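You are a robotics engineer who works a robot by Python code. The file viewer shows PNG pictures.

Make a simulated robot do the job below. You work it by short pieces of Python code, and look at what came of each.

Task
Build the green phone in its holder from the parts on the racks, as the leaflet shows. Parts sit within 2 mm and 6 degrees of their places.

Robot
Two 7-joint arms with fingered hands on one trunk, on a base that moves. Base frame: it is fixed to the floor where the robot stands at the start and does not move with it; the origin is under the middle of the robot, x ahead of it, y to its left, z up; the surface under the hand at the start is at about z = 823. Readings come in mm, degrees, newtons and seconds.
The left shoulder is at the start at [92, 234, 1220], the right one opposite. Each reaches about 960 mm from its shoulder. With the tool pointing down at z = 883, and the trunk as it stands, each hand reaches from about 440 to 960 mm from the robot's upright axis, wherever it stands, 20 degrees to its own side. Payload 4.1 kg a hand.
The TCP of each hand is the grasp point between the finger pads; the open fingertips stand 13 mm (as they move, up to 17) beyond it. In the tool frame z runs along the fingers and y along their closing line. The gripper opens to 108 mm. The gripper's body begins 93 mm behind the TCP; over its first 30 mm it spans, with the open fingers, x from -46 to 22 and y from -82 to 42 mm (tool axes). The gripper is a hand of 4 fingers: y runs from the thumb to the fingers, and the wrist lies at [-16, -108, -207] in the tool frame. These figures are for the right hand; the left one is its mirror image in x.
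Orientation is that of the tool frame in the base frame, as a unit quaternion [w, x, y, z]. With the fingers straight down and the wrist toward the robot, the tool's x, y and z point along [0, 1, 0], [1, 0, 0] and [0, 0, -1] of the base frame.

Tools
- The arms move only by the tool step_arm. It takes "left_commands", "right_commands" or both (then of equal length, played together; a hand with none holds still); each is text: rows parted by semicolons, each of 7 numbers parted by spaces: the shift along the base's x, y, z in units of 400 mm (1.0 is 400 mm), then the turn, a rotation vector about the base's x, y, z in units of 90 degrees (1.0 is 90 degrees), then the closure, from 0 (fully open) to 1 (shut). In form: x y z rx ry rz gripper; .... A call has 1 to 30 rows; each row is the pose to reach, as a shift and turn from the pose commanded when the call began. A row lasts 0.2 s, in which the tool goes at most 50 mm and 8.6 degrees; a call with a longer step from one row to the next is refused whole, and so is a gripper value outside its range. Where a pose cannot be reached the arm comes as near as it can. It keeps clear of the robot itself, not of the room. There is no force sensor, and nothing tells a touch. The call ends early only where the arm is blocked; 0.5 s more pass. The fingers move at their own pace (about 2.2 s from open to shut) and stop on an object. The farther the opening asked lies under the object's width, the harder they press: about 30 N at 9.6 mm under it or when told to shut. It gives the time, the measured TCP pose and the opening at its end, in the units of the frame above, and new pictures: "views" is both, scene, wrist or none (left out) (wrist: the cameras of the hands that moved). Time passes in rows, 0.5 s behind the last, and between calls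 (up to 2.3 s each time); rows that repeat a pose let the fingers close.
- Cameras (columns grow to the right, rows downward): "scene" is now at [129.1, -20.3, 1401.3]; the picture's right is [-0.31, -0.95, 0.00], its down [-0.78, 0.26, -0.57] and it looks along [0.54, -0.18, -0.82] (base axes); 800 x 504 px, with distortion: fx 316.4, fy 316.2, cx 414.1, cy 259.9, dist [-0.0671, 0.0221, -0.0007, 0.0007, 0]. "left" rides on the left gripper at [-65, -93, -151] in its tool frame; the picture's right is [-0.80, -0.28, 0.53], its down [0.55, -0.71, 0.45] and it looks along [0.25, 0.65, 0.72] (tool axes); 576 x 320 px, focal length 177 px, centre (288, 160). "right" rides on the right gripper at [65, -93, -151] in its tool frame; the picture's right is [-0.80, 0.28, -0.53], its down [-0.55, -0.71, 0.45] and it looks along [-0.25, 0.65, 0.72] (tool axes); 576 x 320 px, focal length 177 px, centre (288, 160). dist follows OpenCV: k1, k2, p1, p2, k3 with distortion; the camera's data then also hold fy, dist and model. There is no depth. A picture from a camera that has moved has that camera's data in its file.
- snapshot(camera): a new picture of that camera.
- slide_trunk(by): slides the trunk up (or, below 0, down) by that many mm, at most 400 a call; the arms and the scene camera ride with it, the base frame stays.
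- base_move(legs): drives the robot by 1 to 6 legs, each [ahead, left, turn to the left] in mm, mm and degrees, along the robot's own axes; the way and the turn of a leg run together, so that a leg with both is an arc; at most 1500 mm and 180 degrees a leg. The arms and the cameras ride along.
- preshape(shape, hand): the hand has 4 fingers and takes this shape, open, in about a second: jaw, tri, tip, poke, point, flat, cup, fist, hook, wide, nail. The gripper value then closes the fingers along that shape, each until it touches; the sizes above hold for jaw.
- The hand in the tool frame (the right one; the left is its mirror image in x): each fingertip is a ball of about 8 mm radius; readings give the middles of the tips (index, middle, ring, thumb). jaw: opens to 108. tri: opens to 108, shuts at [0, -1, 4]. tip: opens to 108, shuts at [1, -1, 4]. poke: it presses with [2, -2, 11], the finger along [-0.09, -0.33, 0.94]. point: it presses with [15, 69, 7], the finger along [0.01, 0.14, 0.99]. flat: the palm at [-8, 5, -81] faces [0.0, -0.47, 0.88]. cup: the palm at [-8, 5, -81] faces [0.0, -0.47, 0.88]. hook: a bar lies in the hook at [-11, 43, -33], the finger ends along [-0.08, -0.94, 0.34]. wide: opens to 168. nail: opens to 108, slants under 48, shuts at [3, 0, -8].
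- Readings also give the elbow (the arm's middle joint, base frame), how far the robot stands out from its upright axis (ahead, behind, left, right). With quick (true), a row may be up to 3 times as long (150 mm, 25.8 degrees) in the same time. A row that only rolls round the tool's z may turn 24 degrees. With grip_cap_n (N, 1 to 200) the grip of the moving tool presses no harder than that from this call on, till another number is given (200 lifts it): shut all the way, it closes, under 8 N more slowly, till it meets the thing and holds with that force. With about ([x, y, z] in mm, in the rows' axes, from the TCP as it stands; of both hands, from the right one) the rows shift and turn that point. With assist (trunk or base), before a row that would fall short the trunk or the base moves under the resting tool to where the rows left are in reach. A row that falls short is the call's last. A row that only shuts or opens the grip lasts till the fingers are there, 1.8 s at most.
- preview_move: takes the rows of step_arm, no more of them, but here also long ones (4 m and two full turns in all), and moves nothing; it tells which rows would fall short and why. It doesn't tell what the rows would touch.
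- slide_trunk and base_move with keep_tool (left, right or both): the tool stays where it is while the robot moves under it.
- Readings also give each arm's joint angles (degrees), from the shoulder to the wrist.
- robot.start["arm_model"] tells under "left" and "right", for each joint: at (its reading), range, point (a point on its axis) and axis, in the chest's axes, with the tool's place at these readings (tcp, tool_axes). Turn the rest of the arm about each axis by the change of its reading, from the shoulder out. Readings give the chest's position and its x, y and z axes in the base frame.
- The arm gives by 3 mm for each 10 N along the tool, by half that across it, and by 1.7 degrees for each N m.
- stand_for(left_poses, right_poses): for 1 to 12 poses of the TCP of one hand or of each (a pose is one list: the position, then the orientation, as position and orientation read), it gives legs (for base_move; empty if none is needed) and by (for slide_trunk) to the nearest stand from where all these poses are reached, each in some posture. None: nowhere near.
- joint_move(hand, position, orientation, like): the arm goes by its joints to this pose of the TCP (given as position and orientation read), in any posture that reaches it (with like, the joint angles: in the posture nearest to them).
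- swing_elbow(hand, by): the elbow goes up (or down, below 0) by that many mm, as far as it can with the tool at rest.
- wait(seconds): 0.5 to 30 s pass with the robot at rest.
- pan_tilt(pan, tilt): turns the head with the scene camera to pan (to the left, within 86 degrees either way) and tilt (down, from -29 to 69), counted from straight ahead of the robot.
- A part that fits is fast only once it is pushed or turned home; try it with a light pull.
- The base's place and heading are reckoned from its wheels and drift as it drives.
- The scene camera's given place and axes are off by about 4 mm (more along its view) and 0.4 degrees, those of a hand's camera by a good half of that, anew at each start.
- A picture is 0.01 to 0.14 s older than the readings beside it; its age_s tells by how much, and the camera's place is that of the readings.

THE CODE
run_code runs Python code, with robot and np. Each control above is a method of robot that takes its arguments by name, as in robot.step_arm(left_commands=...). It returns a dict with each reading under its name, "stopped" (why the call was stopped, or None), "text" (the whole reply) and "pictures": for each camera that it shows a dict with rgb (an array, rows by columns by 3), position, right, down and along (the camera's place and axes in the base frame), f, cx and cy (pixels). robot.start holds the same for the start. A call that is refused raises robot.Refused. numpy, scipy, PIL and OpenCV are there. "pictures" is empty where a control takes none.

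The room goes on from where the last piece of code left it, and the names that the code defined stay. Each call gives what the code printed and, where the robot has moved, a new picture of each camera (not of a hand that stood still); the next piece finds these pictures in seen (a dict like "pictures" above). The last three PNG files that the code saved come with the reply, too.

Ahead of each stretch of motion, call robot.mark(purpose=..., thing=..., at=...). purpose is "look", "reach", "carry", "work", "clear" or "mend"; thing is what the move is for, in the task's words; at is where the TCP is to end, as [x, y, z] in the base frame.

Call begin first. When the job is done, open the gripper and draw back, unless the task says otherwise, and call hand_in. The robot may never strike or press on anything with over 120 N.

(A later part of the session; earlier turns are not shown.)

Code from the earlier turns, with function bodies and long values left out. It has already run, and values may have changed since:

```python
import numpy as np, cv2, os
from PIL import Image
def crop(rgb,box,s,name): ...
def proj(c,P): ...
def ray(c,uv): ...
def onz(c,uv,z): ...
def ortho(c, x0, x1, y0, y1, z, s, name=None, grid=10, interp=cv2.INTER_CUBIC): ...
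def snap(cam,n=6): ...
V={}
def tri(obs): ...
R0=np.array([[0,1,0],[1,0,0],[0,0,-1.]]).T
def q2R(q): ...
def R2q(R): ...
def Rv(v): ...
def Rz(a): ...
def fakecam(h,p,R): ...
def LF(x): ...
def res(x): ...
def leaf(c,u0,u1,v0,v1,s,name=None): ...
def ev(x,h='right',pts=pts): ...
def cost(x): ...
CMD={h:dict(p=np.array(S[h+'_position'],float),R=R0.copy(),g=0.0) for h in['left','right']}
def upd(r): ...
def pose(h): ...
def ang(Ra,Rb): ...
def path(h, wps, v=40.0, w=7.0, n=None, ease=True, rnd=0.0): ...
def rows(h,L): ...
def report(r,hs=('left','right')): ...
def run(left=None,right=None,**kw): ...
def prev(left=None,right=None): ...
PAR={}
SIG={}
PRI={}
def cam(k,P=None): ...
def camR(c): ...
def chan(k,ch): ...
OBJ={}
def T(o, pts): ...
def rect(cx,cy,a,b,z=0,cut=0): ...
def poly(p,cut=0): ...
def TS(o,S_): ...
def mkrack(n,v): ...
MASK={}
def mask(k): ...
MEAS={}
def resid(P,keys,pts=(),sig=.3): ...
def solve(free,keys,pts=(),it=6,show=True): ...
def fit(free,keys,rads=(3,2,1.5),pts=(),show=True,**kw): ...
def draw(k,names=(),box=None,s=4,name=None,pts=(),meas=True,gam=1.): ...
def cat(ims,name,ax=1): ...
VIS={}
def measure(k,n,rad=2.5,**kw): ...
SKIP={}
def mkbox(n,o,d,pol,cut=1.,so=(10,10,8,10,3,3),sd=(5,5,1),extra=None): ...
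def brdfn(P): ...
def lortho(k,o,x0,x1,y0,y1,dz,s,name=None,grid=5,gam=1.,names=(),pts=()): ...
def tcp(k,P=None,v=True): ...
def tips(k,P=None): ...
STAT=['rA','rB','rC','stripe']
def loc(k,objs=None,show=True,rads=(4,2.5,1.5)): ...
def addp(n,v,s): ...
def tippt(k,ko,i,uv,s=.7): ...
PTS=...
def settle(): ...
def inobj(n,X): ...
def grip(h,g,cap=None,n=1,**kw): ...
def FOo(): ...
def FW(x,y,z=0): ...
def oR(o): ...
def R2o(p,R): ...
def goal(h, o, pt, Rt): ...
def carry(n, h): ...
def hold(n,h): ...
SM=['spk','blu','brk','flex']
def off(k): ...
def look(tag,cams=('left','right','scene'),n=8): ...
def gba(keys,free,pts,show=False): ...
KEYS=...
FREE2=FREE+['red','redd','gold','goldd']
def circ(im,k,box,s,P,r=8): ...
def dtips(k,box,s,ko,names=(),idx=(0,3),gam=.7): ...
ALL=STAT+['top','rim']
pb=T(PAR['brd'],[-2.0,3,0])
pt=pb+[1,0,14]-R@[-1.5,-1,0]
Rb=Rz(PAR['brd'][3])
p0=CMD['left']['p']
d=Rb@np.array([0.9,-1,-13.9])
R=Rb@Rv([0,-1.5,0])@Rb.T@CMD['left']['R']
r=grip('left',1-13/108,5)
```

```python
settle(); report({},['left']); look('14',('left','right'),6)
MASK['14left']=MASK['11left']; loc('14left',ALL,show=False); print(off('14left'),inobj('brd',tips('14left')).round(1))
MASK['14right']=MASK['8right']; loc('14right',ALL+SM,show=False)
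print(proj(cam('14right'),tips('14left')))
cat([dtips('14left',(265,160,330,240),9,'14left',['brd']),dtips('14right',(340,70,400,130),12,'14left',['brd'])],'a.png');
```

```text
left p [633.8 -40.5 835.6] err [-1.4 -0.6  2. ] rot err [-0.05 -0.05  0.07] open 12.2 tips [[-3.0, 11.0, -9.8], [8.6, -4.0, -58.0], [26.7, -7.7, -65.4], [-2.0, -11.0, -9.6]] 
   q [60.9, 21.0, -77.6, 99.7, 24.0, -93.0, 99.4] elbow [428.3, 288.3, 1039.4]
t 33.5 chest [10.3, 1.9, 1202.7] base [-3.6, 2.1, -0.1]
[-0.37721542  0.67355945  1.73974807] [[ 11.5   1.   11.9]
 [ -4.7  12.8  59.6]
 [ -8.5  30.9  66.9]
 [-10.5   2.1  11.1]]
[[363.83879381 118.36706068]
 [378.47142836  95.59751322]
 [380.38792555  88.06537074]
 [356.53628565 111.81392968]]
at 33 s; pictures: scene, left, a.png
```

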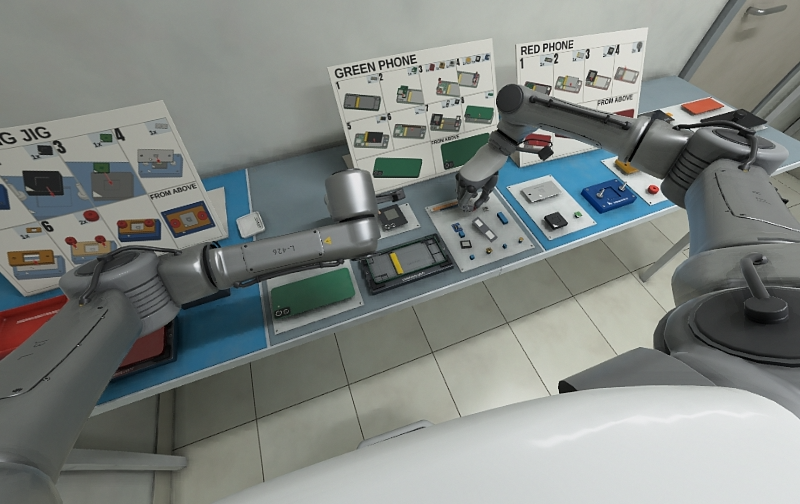

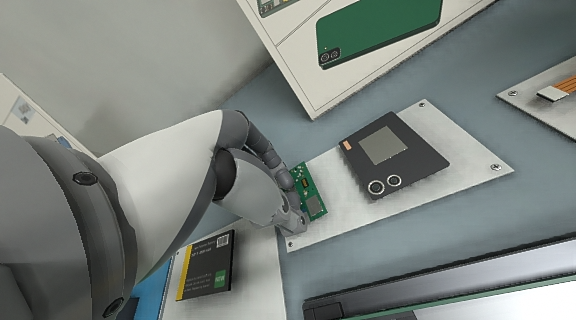

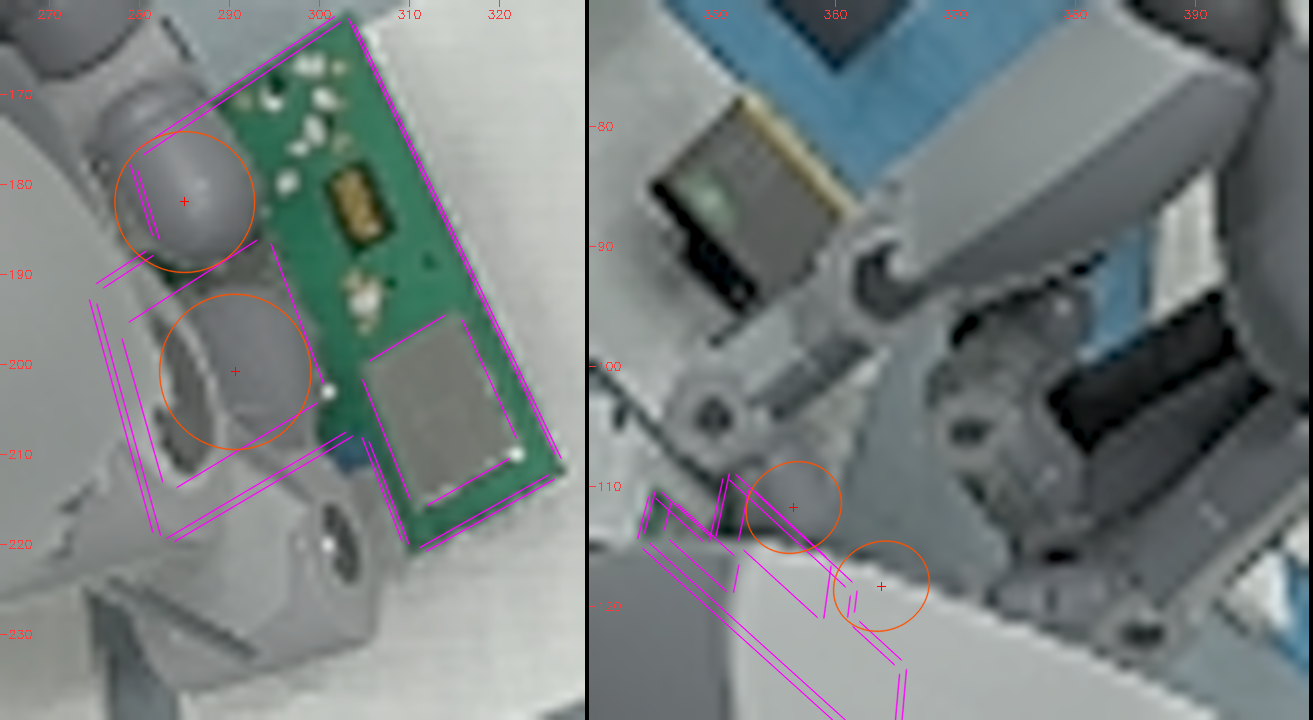

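```python
p0=CMD['left']['p']; g=1-50/108
up=p0+[0,0,7]; ov=p0+Rb@np.array([7.2,2.5,7.5])
L=path('left',[(up,None,None,4)],ease=False)+[(up+(ov-up)*t,CMD['left']['R'],g) for t in(.15,.35,.55,.75,.9,1)]
r=run(left=L,grip_cap_n=200); settle(); report({},['left'])
look('15',('left',),8); MASK['15left']=[[(0,120),(110,165),(215,108),(245,110),(290,165),(286,180),(276,182),(288,205),(303,212),(314,250),(280,258),(250,250),(215,212),(150,280),(150,320),(0,320)]]
loc('15left',ALL,show=False); PRI['brd']=PAR['brd'].copy(); SIG['brd'][3:]=[5,2,2]; fit(['brd'],[('15left','brd')],rads=(2,1.5),chunk=5)
print(off('15left'),inobj('brd',tips('15left')).round(1))
Image.fromarray(dtips('15left',(260,150,340,260),9,'15left',['brd'])).save('a.png')
```

```text
left p [639.9 -37.  844.2] err [-2.  -0.9  3.1] rot err [ 0.11 -0.04  0.07] open 50.6 tips [[0.9, 32.2, -5.5], [8.9, -3.5, -51.4], [26.7, -8.2, -60.5], [2.1, -32.7, -8.1]] 
   q [61.9, 21.7, -77.4, 99.7, 25.2, -92.6, 99.1] elbow [432.6, 287.4, 1047.2]
t 35.6 chest [9.7, 1.4, 1202.0] base [-3.6, 2.1, -0.1]
left p [639.9 -36.9 844.2] err [-2.  -0.8  3.1] rot err [ 0.11 -0.04  0.07] open 50.6 tips [[0.9, 32.2, -5.5], [8.9, -3.5, -51.4], [26.7, -8.2, -60.5], [2.1, -32.7, -8.1]] 
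   q [61.9, 21.7, -77.4, 99.7, 25.2, -92.7, 99.1] elbow [432.6, 287.4, 1047.2]
t 36.1 chest [9.7, 1.5, 1202.0] base [-3.6, 2.1, -0.1]
n 41 med px 0.116 out 0.0
  brd [634.88 -43.5  833.46   9.64  -0.7   -0.26] +- [0.17 0.14 0.28 0.22 0.86 0.37]
[-0.88400267  0.39236306  1.29771841] [[ 39.4   7.5  15.2]
 [  2.7  14.8  60.4]
 [ -2.2  32.4  69.6]
 [-25.5   8.4  16.4]]
at 36 s; pictures: scene, left, a.png
```

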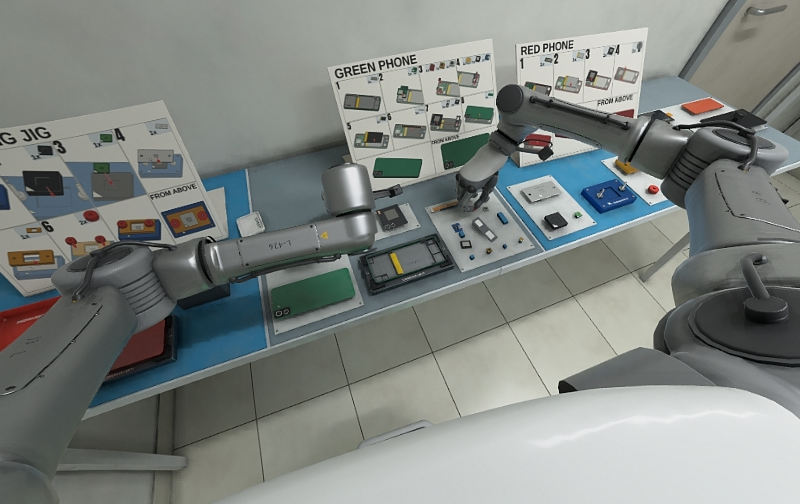

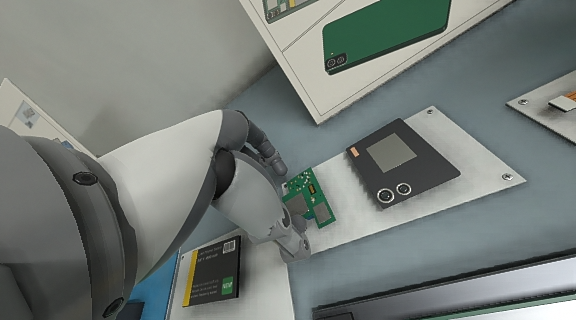

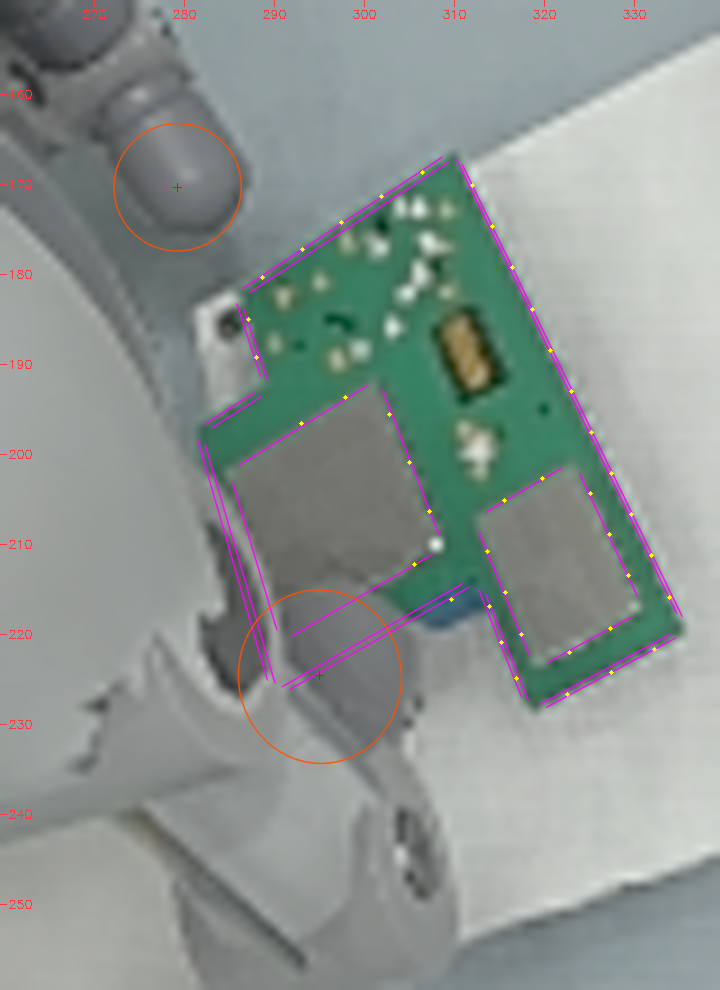

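```python
PAR['brd'][4:]=0
p0=CMD['left']['p']; d=Rb@np.array([0.6,-3.5,-7.0])
r=run(left=path('left',[(p0+d*[1,1,.3],None,None,4),(p0+d,None,None,3)]))
r=grip('left',1.0,5)
look('16',('left',),6); MASK['16left']=MASK['15left']; loc('16left',ALL,show=False); print(off('16left'),inobj('brd',tips('16left')).round(1))
hold('brd','left')
r=run(left=path('left',[(CMD['left']['p']+[0,0,12],None,None)],v=6)); carry('brd','left')
look('17',('left',),8); MASK['17left']=MASK['15left']; loc('17left',ALL,show=False)
SIG['brd']=np.array([3,3,3,5,5,5.]); fit(['brd'],[('17left','brd')],rads=(2.5,1.5),chunk=5); print(off('17left'),inobj('brd',tips('17left')).round(1))
cat([dtips('16left',(260,150,340,260),8,'16left'),dtips('17left',(260,150,340,260),8,'17left',['brd'])],'a.png');
```

```text
left p [641.  -39.2 834.9] err [-2.1  0.3  0.8] rot err [ 0.11 -0.04  0.07] open 50.6 tips [[0.9, 32.2, -5.5], [8.9, -3.5, -51.4], [26.7, -8.2, -60.5], [2.1, -32.7, -8.1]] 
   q [61.5, 21.1, -77.9, 98.5, 24.6, -91.9, 99.2] elbow [428.7, 285.7, 1043.2]
t 37.6 chest [9.7, 1.4, 1202.0] base [-3.6, 2.1, -0.1]
left p [640.9 -38.9 835.1] err [-2.2  0.6  1. ] rot err [ 0.11 -0.04  0.07] open 41.6 tips [[0.2, 28.0, -7.6], [9.2, -4.5, -55.9], [27.0, -8.6, -63.3], [0.6, -30.2, -8.7]] 
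   q [61.5, 21.1, -77.9, 98.5, 24.6, -91.9, 99.2] elbow [428.7, 285.7, 1043.2]
t 38.7 chest [9.5, 1.5, 1202.0] base [-3.6, 2.1, -0.1]
[-1.27422276  1.12743918  0.60747675] [[ 35.5   4.3   9.6]
 [  1.7  13.1  57. ]
 [ -2.7  30.9  64.3]
 [-22.7   4.4   9.2]]
left p [640.2 -40.2 847.2] err [-2.9 -0.7  1.1] rot err [ 0.11 -0.04  0.07] open 33.3 tips [[-1.7, 20.2, -8.3], [8.8, -2.6, -61.8], [27.2, -5.2, -68.5], [-0.1, -25.6, -9.7]] 
   q [62.0, 21.3, -76.9, 99.5, 25.3, -93.1, 98.7] elbow [433.5, 284.4, 1044.0]
t 39.7 chest [9.7, 1.4, 1202.0] base [-3.6, 2.1, -0.1]
n 29 med px 0.2 out 0.03
  brd [639.78 -40.88 836.73   7.19   5.03  -0.12] +- [0.62 0.45 1.11 0.36 1.66 0.9 ]
[-1.25779705  1.03251088  0.2450089 ] [[ 22.4   3.   18.2]
 [ -2.1  17.   70.1]
 [ -5.8  35.8  75.1]
 [-23.4   2.5  18.6]]
at 40 s; pictures: scene, left, a.png
```

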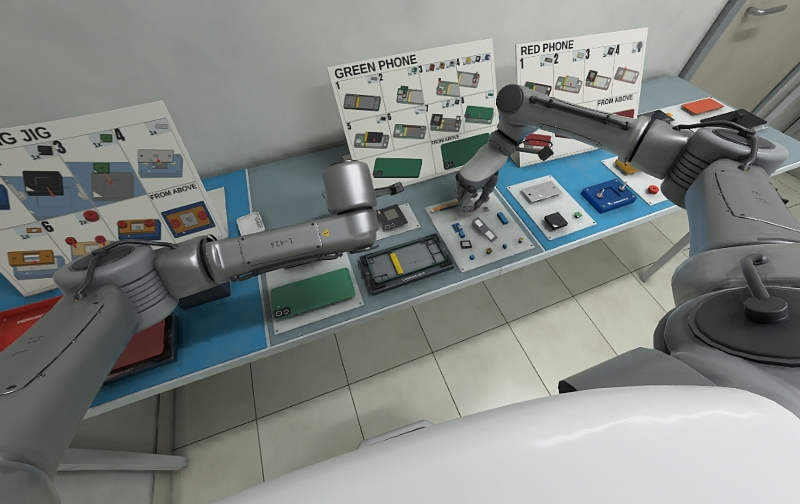

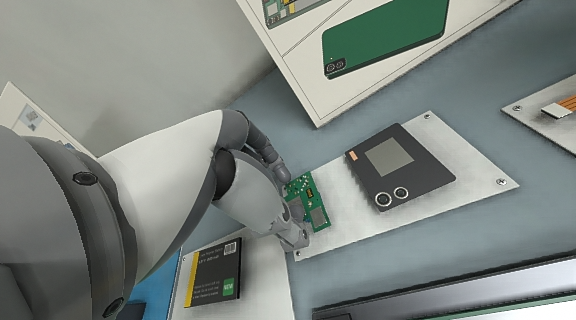

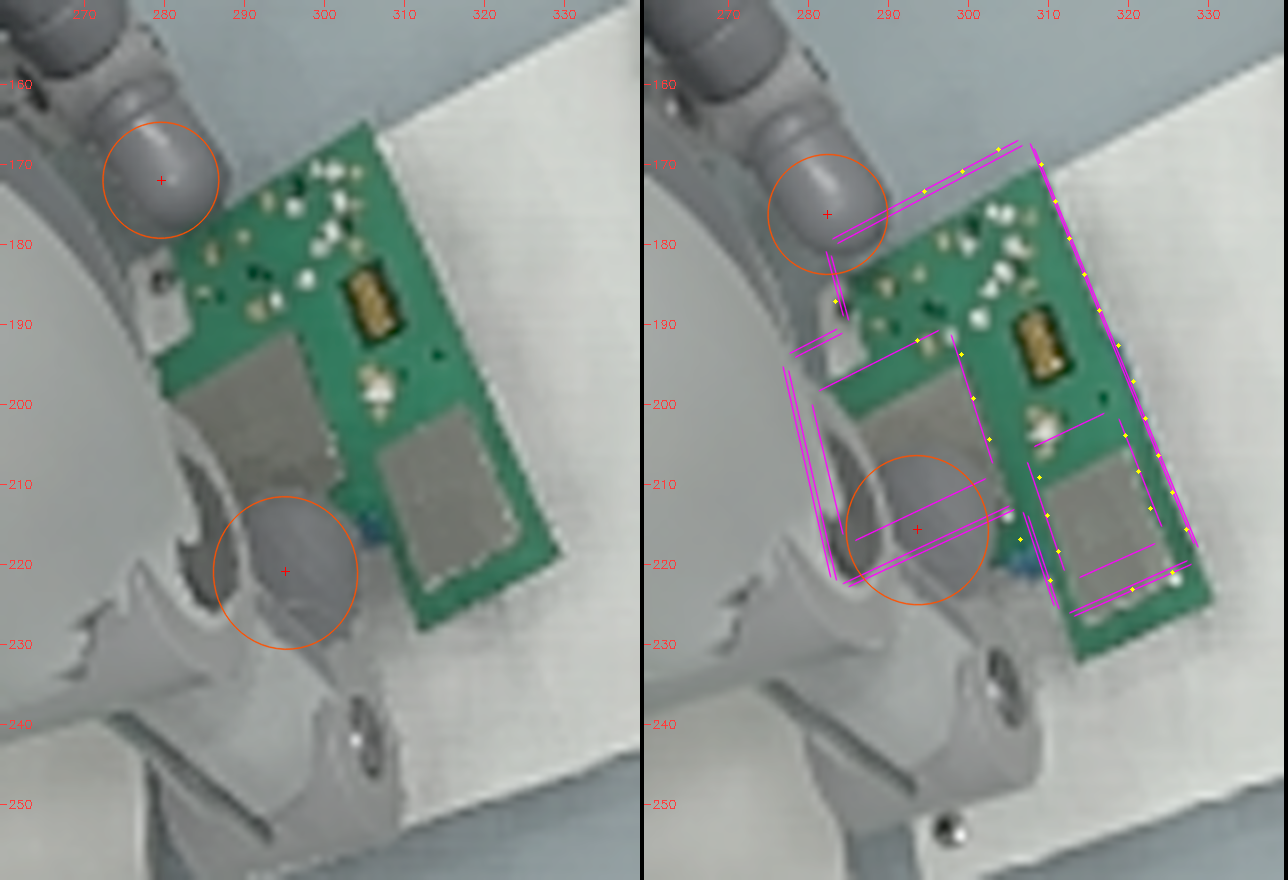

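```python
settle(); report({},['left']); look('18',('left','right'),8); MASK['18left']=MASK['11left']; loc('18left',ALL,show=False)
BR={}
for k,o in[('12left',[634.8,-43.3,833.6,10.1,0,0]),('13left',[634.8,-43.3,833.6,10.1,0,0]),('14left',[634.8,-43.3,833.6,10.1,0,0]),('16left',[634,-43.3,833.6,9.1,0,0]),('17left',[633,-43.3,833.6,8,0,0]),('18left',[633,-43.3,833.6,8,0,0])]:
    PAR['brd']=np.array(o,float); PRI['brd']=PAR['brd'].copy(); SIG['brd']=np.array([3,3,.7,5,5,5.]); fit(['brd'],[(k,'brd')],rads=(2.5,1.5,1.2),chunk=4,show=False); BR[k]=PAR['brd'].copy()
    print(k,PAR['brd'].round(2),len(MEAS[k,'brd']),inobj('brd',tips(k))[[0,3]].round(1).tolist())
for k in['8right','10right']: pass
V['7left']['st']['left_fingertips']
cat([dtips('10right',(295,45,335,85),16,'7left',idx=(0,1,3)),dtips('18left',(270,155,340,240),9,'18left',['brd'])],'a.png');
```

```text
left p [640.  -40.4 847.4] err [-3.1 -0.9  1.3] rot err [ 0.11 -0.04  0.07] open 0.0 tips [[-4.4, 5.6, -7.5], [9.1, -4.5, -50.9], [26.7, -7.6, -59.9], [-1.6, -7.2, -8.3]] 
   q [62.0, 21.3, -76.9, 99.6, 25.3, -93.1, 98.8] elbow [431.3, 284.3, 1045.6]
t 41.2 chest [9.7, 1.4, 1202.0] base [-3.6, 2.1, -0.1]
12left [635.29 -43.25 833.12   9.67   0.36  -0.4 ] 36 [[19.2, 2.8, 12.6], [-20.3, 4.2, 12.8]]
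13left [635.29 -43.17 833.11   9.91   1.23  -0.37] 36 [[14.9, 2.2, 12.9], [-14.3, 3.6, 13.1]]
14left [635.15 -43.21 833.26   9.84   1.42  -0.44] 34 [[11.2, 1.3, 12.1], [-10.7, 2.3, 11.5]]
16left [635.5  -43.48 832.96   8.93  -1.33  -0.41] 46 [[34.9, 4.5, 10.0], [-23.3, 4.0, 9.9]]
17left [635.45 -40.8  833.32   6.8   -0.44  -0.38] 48 [[26.8, 0.8, 21.7], [-19.0, -0.1, 22.2]]
18left [635.15 -40.95 833.47   7.08  -1.62   0.07] 37 [[12.5, -3.1, 20.5], [-0.5, -0.9, 21.0]]
at 41 s; pictures: scene, left, a.png
```

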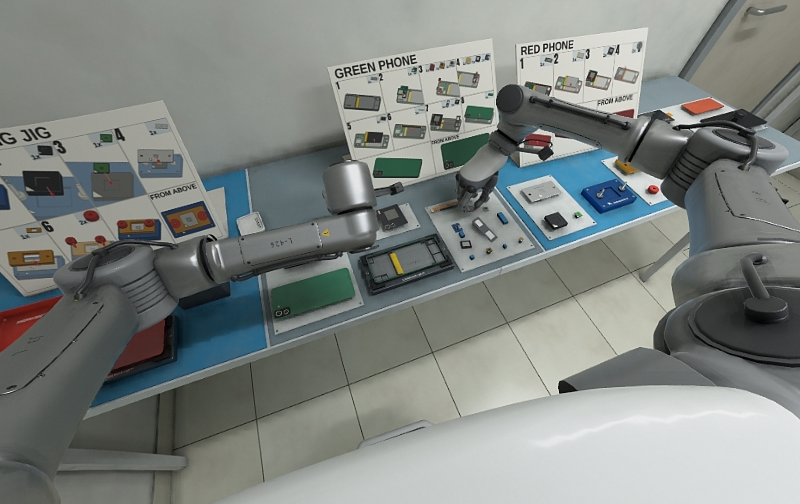

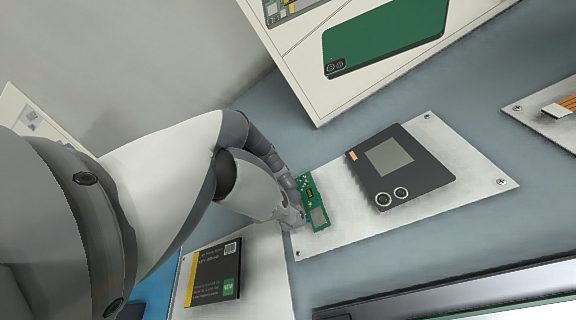

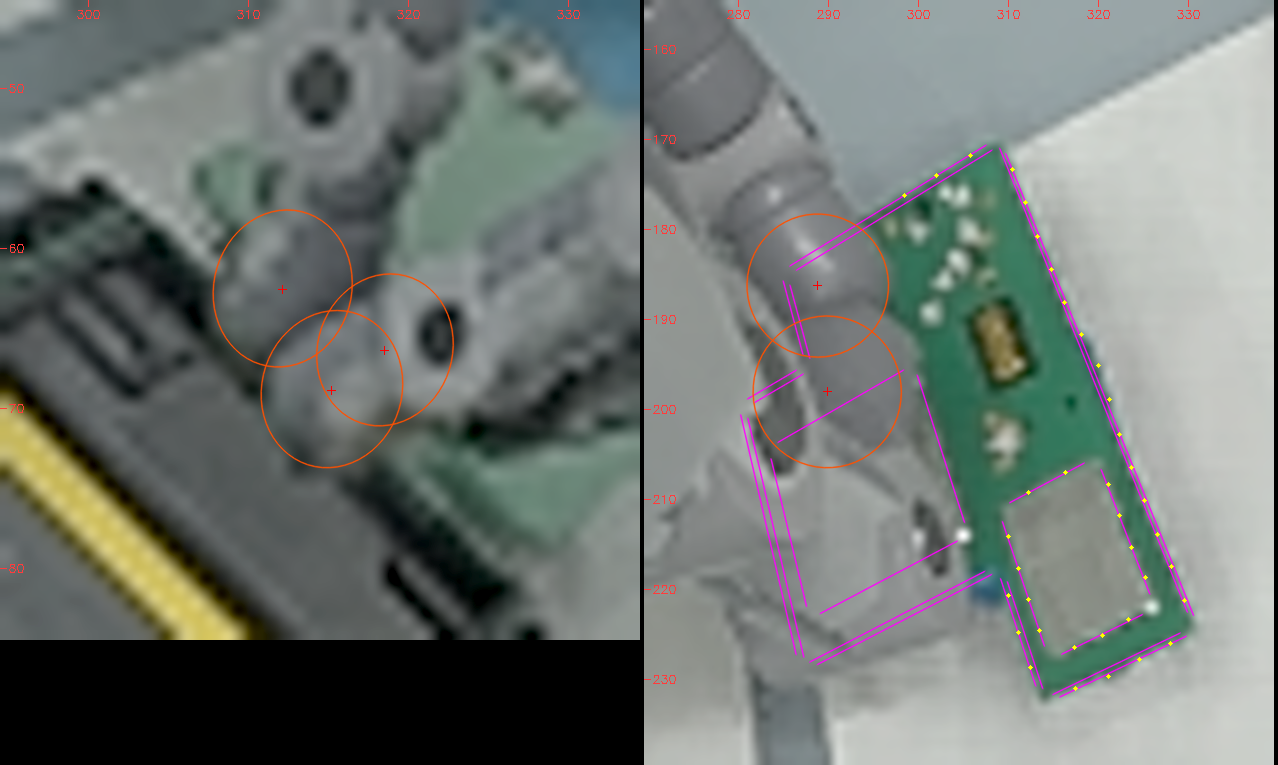

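```python
PAR['brd']=np.array([635.3,-40.9,833.5,6.9,0,0.]); Rb=Rz(6.9)
R=Rb@Rv([-1.7,0,0])@Rz(-90)@R0
pt=T(PAR['brd'],[0,0.5,20])+[1,-.5,-.5]
robot.mark(purpose='mend',thing='main board (slipped from the nail pinch)',at=list(pt-[0,0,15]))
r=run(left=path('left',[(CMD['left']['p']+[0,0,14],None,None)],v=14))
r=robot.preshape(shape='tri',hand='left'); upd(r); CMD['left']['g']=0.
L=path('left',[(pt+[0,0,8],Rz(-65)@R0,1-50/108),(pt,R,1-58/108,6)],w=8,rnd=.5)
L=[(p,R_,min(1-58/108,g*1.3)) for p,R_,g in L]
prev(left=L)
r=run(left=L,grip_cap_n=200); settle(); report({},['left']); look('19')
MASK['19left']=MASK['15left']; loc('19left',ALL+SM)
PRI['brd']=PAR['brd'].copy(); SIG['brd']=np.array([3,3,.3,5,.1,.1]); fit(['brd'],[('19left','brd')],rads=(2.5,1.5),chunk=5); print(off('19left'),inobj('brd',tips('19left')).round(1))
Image.fromarray(dtips('19left',(250,150,350,260),9,'19left',['brd'],idx=(0,1,3))).save('a.png')
```

```text
left p [640.3 -39.4 861.2] err [-2.8  0.1  1.1] rot err [0.02 0.04 0.07] open 0.0 tips [[-3.9, 5.0, -6.5], [9.6, -3.3, -58.8], [27.1, -6.5, -67.3], [-2.4, -7.9, -8.9]] 
   q [62.7, 21.6, -75.8, 100.8, 26.3, -94.6, 98.4] elbow [434.3, 284.7, 1054.1]
t 41.9 chest [9.6, 1.4, 1202.0] base [-3.6, 2.1, -0.1]
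every row is in reach
left fingertips at the last pose, as now bent (base frame): [[632.0, -101.0, 851.0], [650.0, -95.0, 852.0], [660.0, -29.0, 914.0], [634.0, 18.0, 851.0]]
left p [633.4 -42.4 853.2] err [-2.8 -1.5  0.2] rot err [-0.49  0.07 -0.14] open 54.3 tips [[-9.0, 35.3, 4.2], [8.9, 35.7, 4.5], [26.8, -8.0, -61.0], [3.1, -35.0, 2.5]] 
   q [76.9, 36.2, -86.6, 94.8, 91.1, -35.1, -14.2] elbow [453.7, 351.2, 1169.8]
t 46.2 chest [10.2, 2.6, 1204.5] base [-3.6, 2.1, -0.1]
left p [633.5 -42.4 853. ] err [-2.7 -1.5  0. ] rot err [-0.26  0.2  -0.14] open 56.8 tips [[-9.0, 35.3, 4.2], [8.6, 36.5, 4.7], [27.0, -6.6, -60.3], [4.0, -37.2, 2.2]] 
   q [76.9, 36.2, -86.6, 94.8, 91.0, -35.2, -14.1] elbow [453.8, 349.4, 1170.1]
t 46.7 chest [10.2, 2.5, 1204.5] base [-3.6, 2.1, -0.1]
n 207 med px 0.119 out 0.07
  v_19left [-1.06  0.46  0.91  0.04  0.04 -0.07] +- [0.16 0.14 0.12 0.03 0.04 0.03]
n 33 med px 0.11 out 0.06
  brd [635.12 -41.35 833.55   7.16  -0.01  -0.  ] +- [0.14 0.2  0.28 0.34 0.1  0.1 ]
[0.20820946 0.19212722 0.0689167 ] [[ -7.9 -34.9  16.5]
 [  9.7 -36.2  16. ]
 [ 28.8   8.9  79.4]
 [  5.6  37.5  16.1]]
at 47 s; pictures: scene, left, a.png
```

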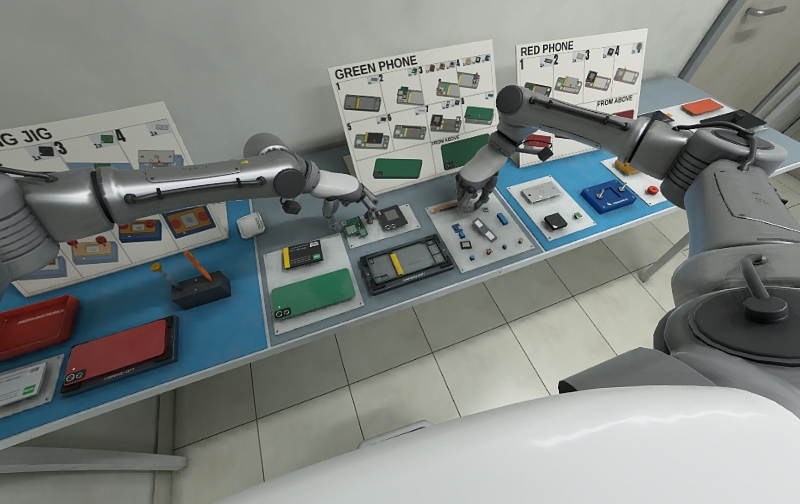

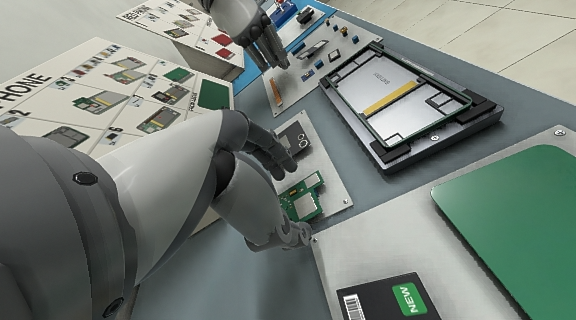

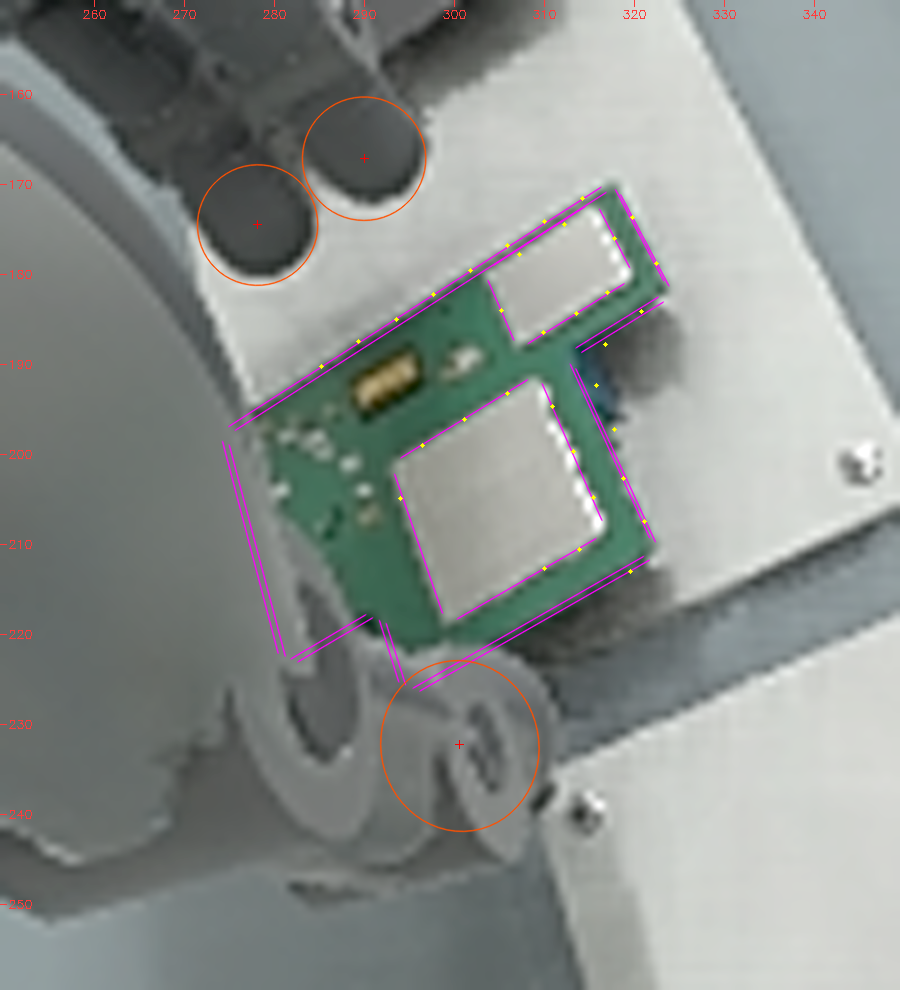

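```python
MASK['19scene']=[[(0,130),(320,150),(382,190),(382,228),(320,232),(0,280)],[(450,150),(800,60),(800,260),(510,200),(455,215)]]
loc('19scene',ALL,show=False)
PTS2=PTS+[tippt('19left','19left',0,(290.3,165.9),.7),tippt('19left','19left',1,(278.2,174.2),.7)]
KEYS2=KEYS+[(k,n) for k in['19left','19scene'] for n in STAT+['rim']]+[('19left','top')]
gba(KEYS2,FREE2,PTS2)
fit(['brd'],[('19left','brd')],rads=(2.5,1.5),chunk=5); print(off('19left'),inobj('brd',tips('19left')).round(1))
MASK['19right']=MASK['8right']; loc('19right',ALL+SM,show=False)
cat([dtips('19scene',(320,195,385,240),14,'19left',idx=(0,1,3)),dtips('19right',(340,70,400,130),10,'19left',idx=(0,1,3))],'a.png');
```

```text
med 0.06862703900668539
rC [ 555.42 -323.94  823.67    3.47]
rim [ 504.53 -128.73  843.98    3.36]
stripe [ 503.3  -106.24  837.65    3.23    0.01    0.01]
m_left [-0.91  1.08  2.01  0.04  0.11 -0.07]
m_right [ 2.69 -1.48 -0.76 -0.09  0.22  0.18]
m_scene [-0.21 -0.75 -1.76  0.04 -0.08  0.19]
{'0left': [-0.5, -0.2, 0.2], '0right': [0.2, -0.5, -0.0], '0scene': [0.0, -0.0, -0.1], '19left': [-0.2, 0.1, 0.3], '19scene': [0.0, -0.1, -0.0], '1left': [0.7, 0.0, -0.5], '2right': [-0.5, 0.0, -0.9], '3right': [0.7, 0.4, 0.2], '3scene': [-0.0, 0.1, 0.1], '4left': [-0.4, -0.2, -0.1], '7left': [0.6, 0.2, 0.4], '8right': [-0.1, -0.4, 0.8]}
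n 33 med px 0.112 out 0.06
  brd [634.61 -40.69 833.55   7.15  -0.01  -0.  ] +- [0.14 0.2  0.28 0.34 0.1  0.1 ]
[-0.80093204  0.49822082  0.21940234] [[ -8.4 -35.2  16.7]
 [  9.2 -36.5  16.1]
 [ 28.2   8.6  79.6]
 [  5.1  37.3  16.2]]
at 47 s; pictures: a.png
```

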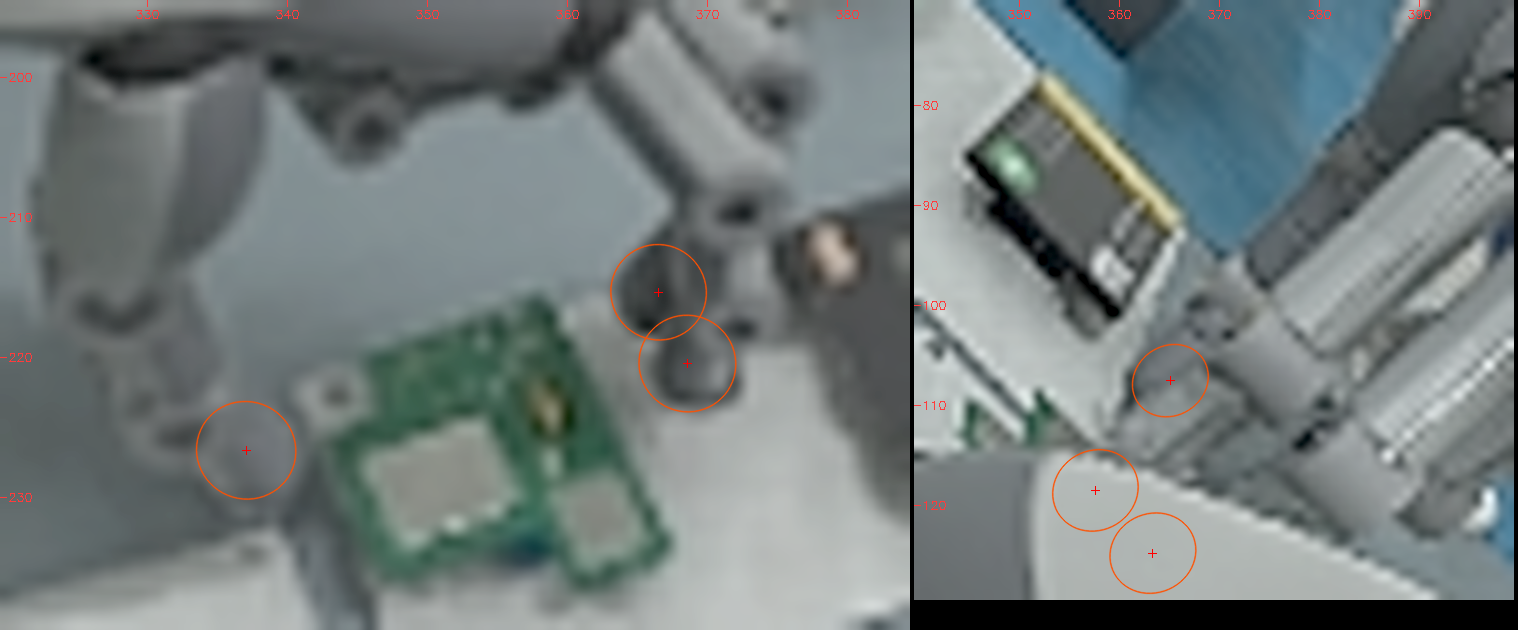

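```python
Rb=Rz(PAR['brd'][3]); p0=CMD['left']['p']; d=Rb@np.array([-.5,-.8,-15.4])
r=run(left=path('left',[(p0+d*[1,1,.6],None,None,6),(p0+d,None,None,4)]))
r=grip('left',1.0,10)
look('20',('left',),6); MASK['20left']=MASK['15left']; loc('20left',ALL,show=False)
PRI['brd']=PAR['brd'].copy(); SIG['brd']=np.array([3,3,1,5,4,4]); fit(['brd'],[('20left','brd')],rads=(2.5,1.5),chunk=5)
print(off('20left'),inobj('brd',tips('20left')).round(1))
hold('brd','left')
r=run(left=path('left',[(CMD['left']['p']+[0,0,10],None,None)],v=5)); carry('brd','left')
look('21',('left','scene'),8); MASK['21left']=MASK['15left']; loc('21left',ALL,show=False)
SIG['brd']=np.array([3,3,3,5,5,5.]); fit(['brd'],[('21left','brd')],rads=(2.5,1.5),chunk=5); print(off('21left'),inobj('brd',tips('21left')).round(1))
cat([dtips('20left',(260,150,340,260),8,'20left',idx=(0,1,3)),dtips('21left',(260,150,340,260),8,'21left',['brd'],idx=(0,1,3))],'a.png');
```

```text
left p [633.8 -42.9 839.6] err [-2.  -1.1  2. ] rot err [-0.14  0.09 -0.14] open 56.9 tips [[-9.0, 35.3, 4.2], [8.6, 36.5, 4.7], [27.0, -6.6, -60.3], [4.0, -37.2, 2.2]] 
   q [75.8, 35.2, -87.0, 93.6, 90.3, -34.6, -14.6] elbow [454.6, 345.9, 1161.0]
t 48.2 chest [10.1, 2.5, 1204.5] base [-3.6, 2.1, -0.1]
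left p [633.8 -42.6 839.1] err [-2.  -0.8  1.5] rot err [-0.14  0.09 -0.14] open 42.9 tips [[-9.5, 27.6, 3.9], [8.9, 28.2, 3.8], [27.6, -6.0, -62.2], [1.3, -29.8, 2.2]] 
   q [75.7, 35.2, -87.0, 93.6, 90.3, -34.6, -14.7] elbow [454.6, 345.9, 1161.0]
t 49.5 chest [10.2, 2.6, 1204.5] base [-3.6, 2.1, -0.1]
n 34 med px 0.173 out 0.09
  brd [634.32 -41.02 833.69   7.13  -0.75  -0.63] +- [0.3  0.5  0.77 0.49 0.71 0.94]
[-0.50680322  0.46465767  0.96805679] [[ -8.7 -28.1   1.7]
 [  9.7 -28.8   1.5]
 [ 29.6   6.6  66.5]
 [  2.5  29.3   2. ]]
left p [633.6 -41.2 848.5] err [-2.2  0.6  0.9] rot err [-0.26  0.2  -0.14] open 42.0 tips [[-9.2, 27.5, 3.9], [10.2, 27.4, 4.5], [26.9, -6.1, -69.8], [1.3, -29.8, 2.2]] 
   q [76.4, 35.9, -86.5, 94.5, 90.4, -35.1, -14.0] elbow [453.2, 347.2, 1165.6]
t 50.4 chest [10.2, 2.6, 1204.5] base [-3.6, 2.1, -0.1]
n 32 med px 0.165 out 0.09
  brd [634.32 -40.96 843.59   7.81   0.12  -0.62] +- [0.43 0.72 1.17 0.57 0.83 0.98]
[-0.82521838  0.65247209  1.19481305] [[ -9.  -27.7   2.4]
 [ 10.4 -27.9   1.5]
 [ 28.9   7.9  74.3]
 [  2.5  29.4   1.9]]
at 50 s; pictures: scene, left, a.png
```

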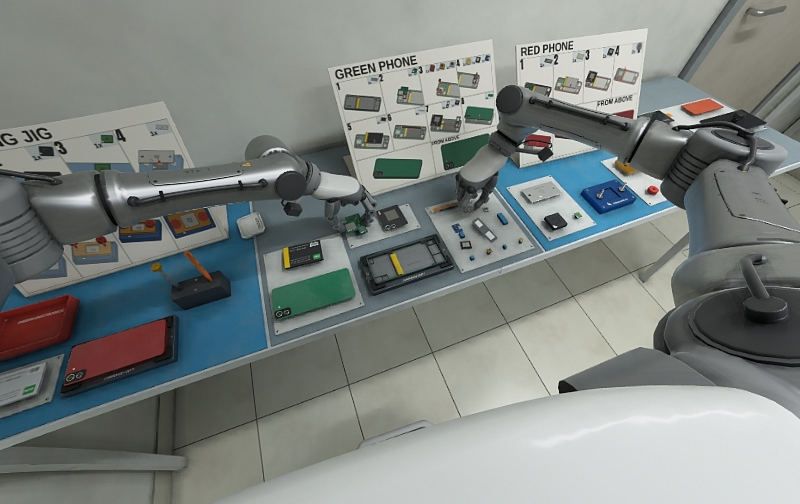

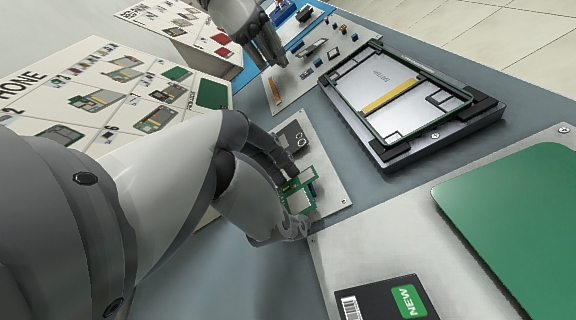

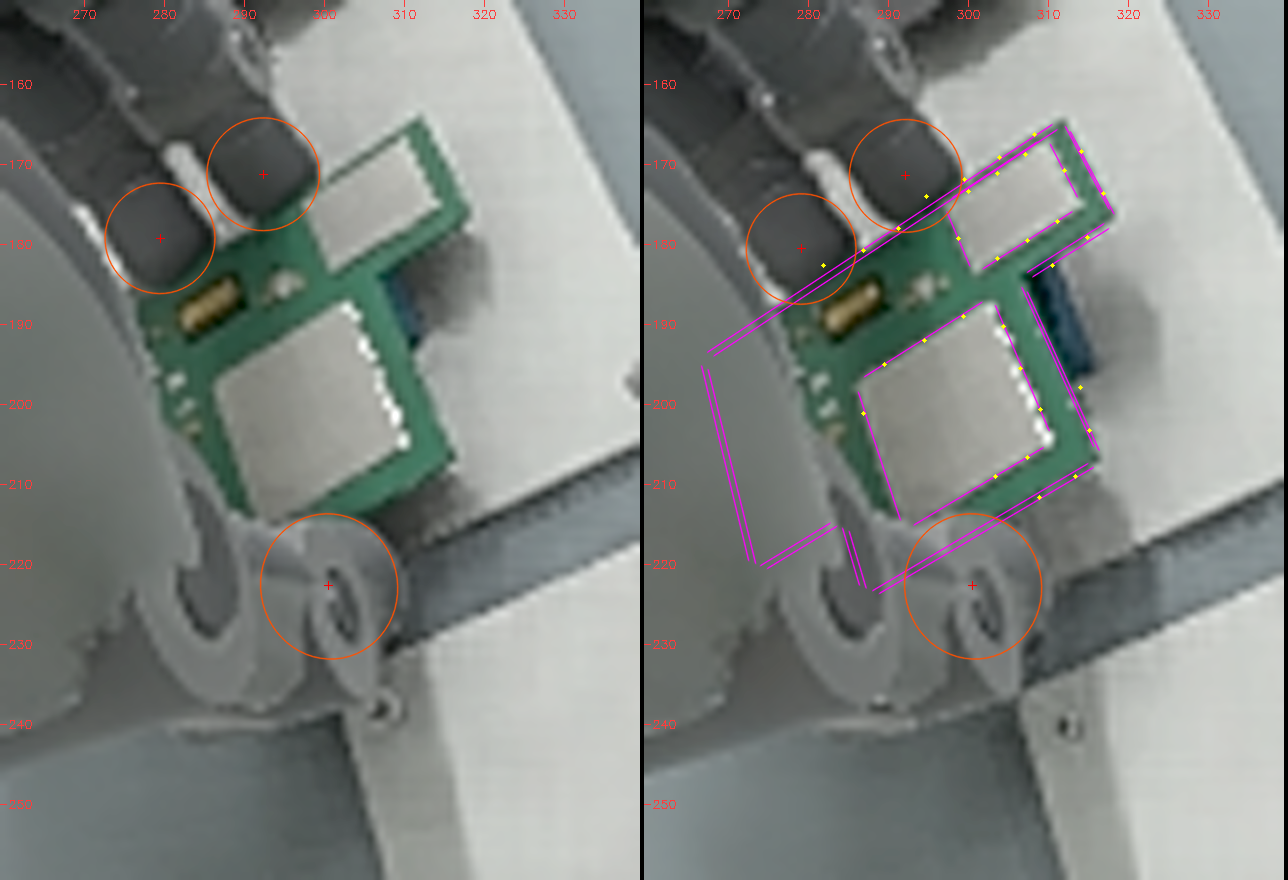

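```python
loc('21left',ALL,show=False); loc('10right',ALL+SM,show=False)
addp('hw',[1.8],[1.]); addp('fo',[0,0,0],[.01,.01,1])
PK=dict(pbrd=[0,55.4,65,45.8],pred=[26,73.4,13,9.8],psil=[-25.7,71.4,13.6,13.8],pgold=[-26.7,57.7,11.6,11.6],pbat=[0,-13.1,59,85.2],pmot=[27,-68.3,11,10.6],pblu=[6.4,-68.4,25.8,20.2],pspk=[-20.1,-68.4,24.8,20.2])
addp('frm',FOo(),[.5,.5,1,.2])
def mkp(n,v):
    addp(n,v,[1,1,1.2,1.2])
    def fn(P):
        s=rect(*P[n],0,1.5)
        if n=='pbrd':
            a,b,c_,d=P[n]; s[0,1,1]=min(s[0,1,1],64); s[1,0,0]=16; s[1,1,0]=-15; s[2,0,1]=48
        if n=='pbat':
            s[0,1,1]=-48; s[2,0,1]=-48
        s2=s.copy(); s2[:,:,2]=P['hw'][0]
        return TS(P['frm'],np.concatenate([s,s2]))
    OBJ[n]=(fn,[('L',1)]*8); VIS[n]=[1]*4+[-1]*4
for n,v in PK.items(): mkp(n,v)
def rimskip(k):
    cp=inobj('frm',cam(k)['position'])[0]
    for n in PK:
        Sg=inobj('frm',OBJ[n][0](PAR).reshape(-1,3)).reshape(-1,2,3); sk=[]
        for i,sg in enumerate(Sg):
            m=sg.mean(0); q=m+(cp-m)*(6.5-m[2])/(cp[2]-m[2])
            if abs(q[0])>33.7 or abs(q[1])>78.6: sk.append(i)
        SKIP[k,n]=sk
pv=['1left','7left','21left','19left','2right','3right','10right','0right']
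for k in pv: rimskip(k)
fit(list(PK)+['hw','frm'],[(k,n) for k in pv for n in PK]+[(k,'stripe') for k in pv],rads=(1.5,1.2,1.),chunk=4,thr=2)
cat([lortho('21left',PAR['frm'],-40,40,-85,85,0,7,names=[]),lortho('7left',PAR['frm'],-40,40,-85,85,0,7,gam=.7,names=[])],'a.png',0)
draw('21left',list(PK),(320,35,485,155),8,'b.png');
```

```text
n 928 med px 0.139 out 0.0
  pbrd [-0.08 55.13 65.29 46.09] +- [0.3  0.29 0.13 0.12]
  pred [25.83 73.25 12.88  9.95] +- [0.31 0.3  0.15 0.2 ]
  psil [-25.55  71.36  14.42  13.97] +- [0.31 0.31 0.14 0.23]
  pgold [-26.87  57.73  11.72  11.99] +- [0.31 0.3  0.17 0.18]
  pbat [  0.26 -13.13  58.72  84.61] +- [0.3  0.29 0.12 0.08]
  pmot [ 26.89 -68.12  10.79  11.01] +- [0.3  0.3  0.12 0.13]
  pblu [  6.2  -68.1   26.03  20.75] +- [0.3  0.29 0.07 0.09]
  pspk [-20.02 -68.12  24.31  20.74] +- [0.3  0.29 0.07 0.12]
  hw [2.53] +- [0.09]
  frm [ 504.47 -128.66  837.76    3.35] +- [0.29 0.29 0.05 0.07]
at 50 s; pictures: a.png, b.png
```

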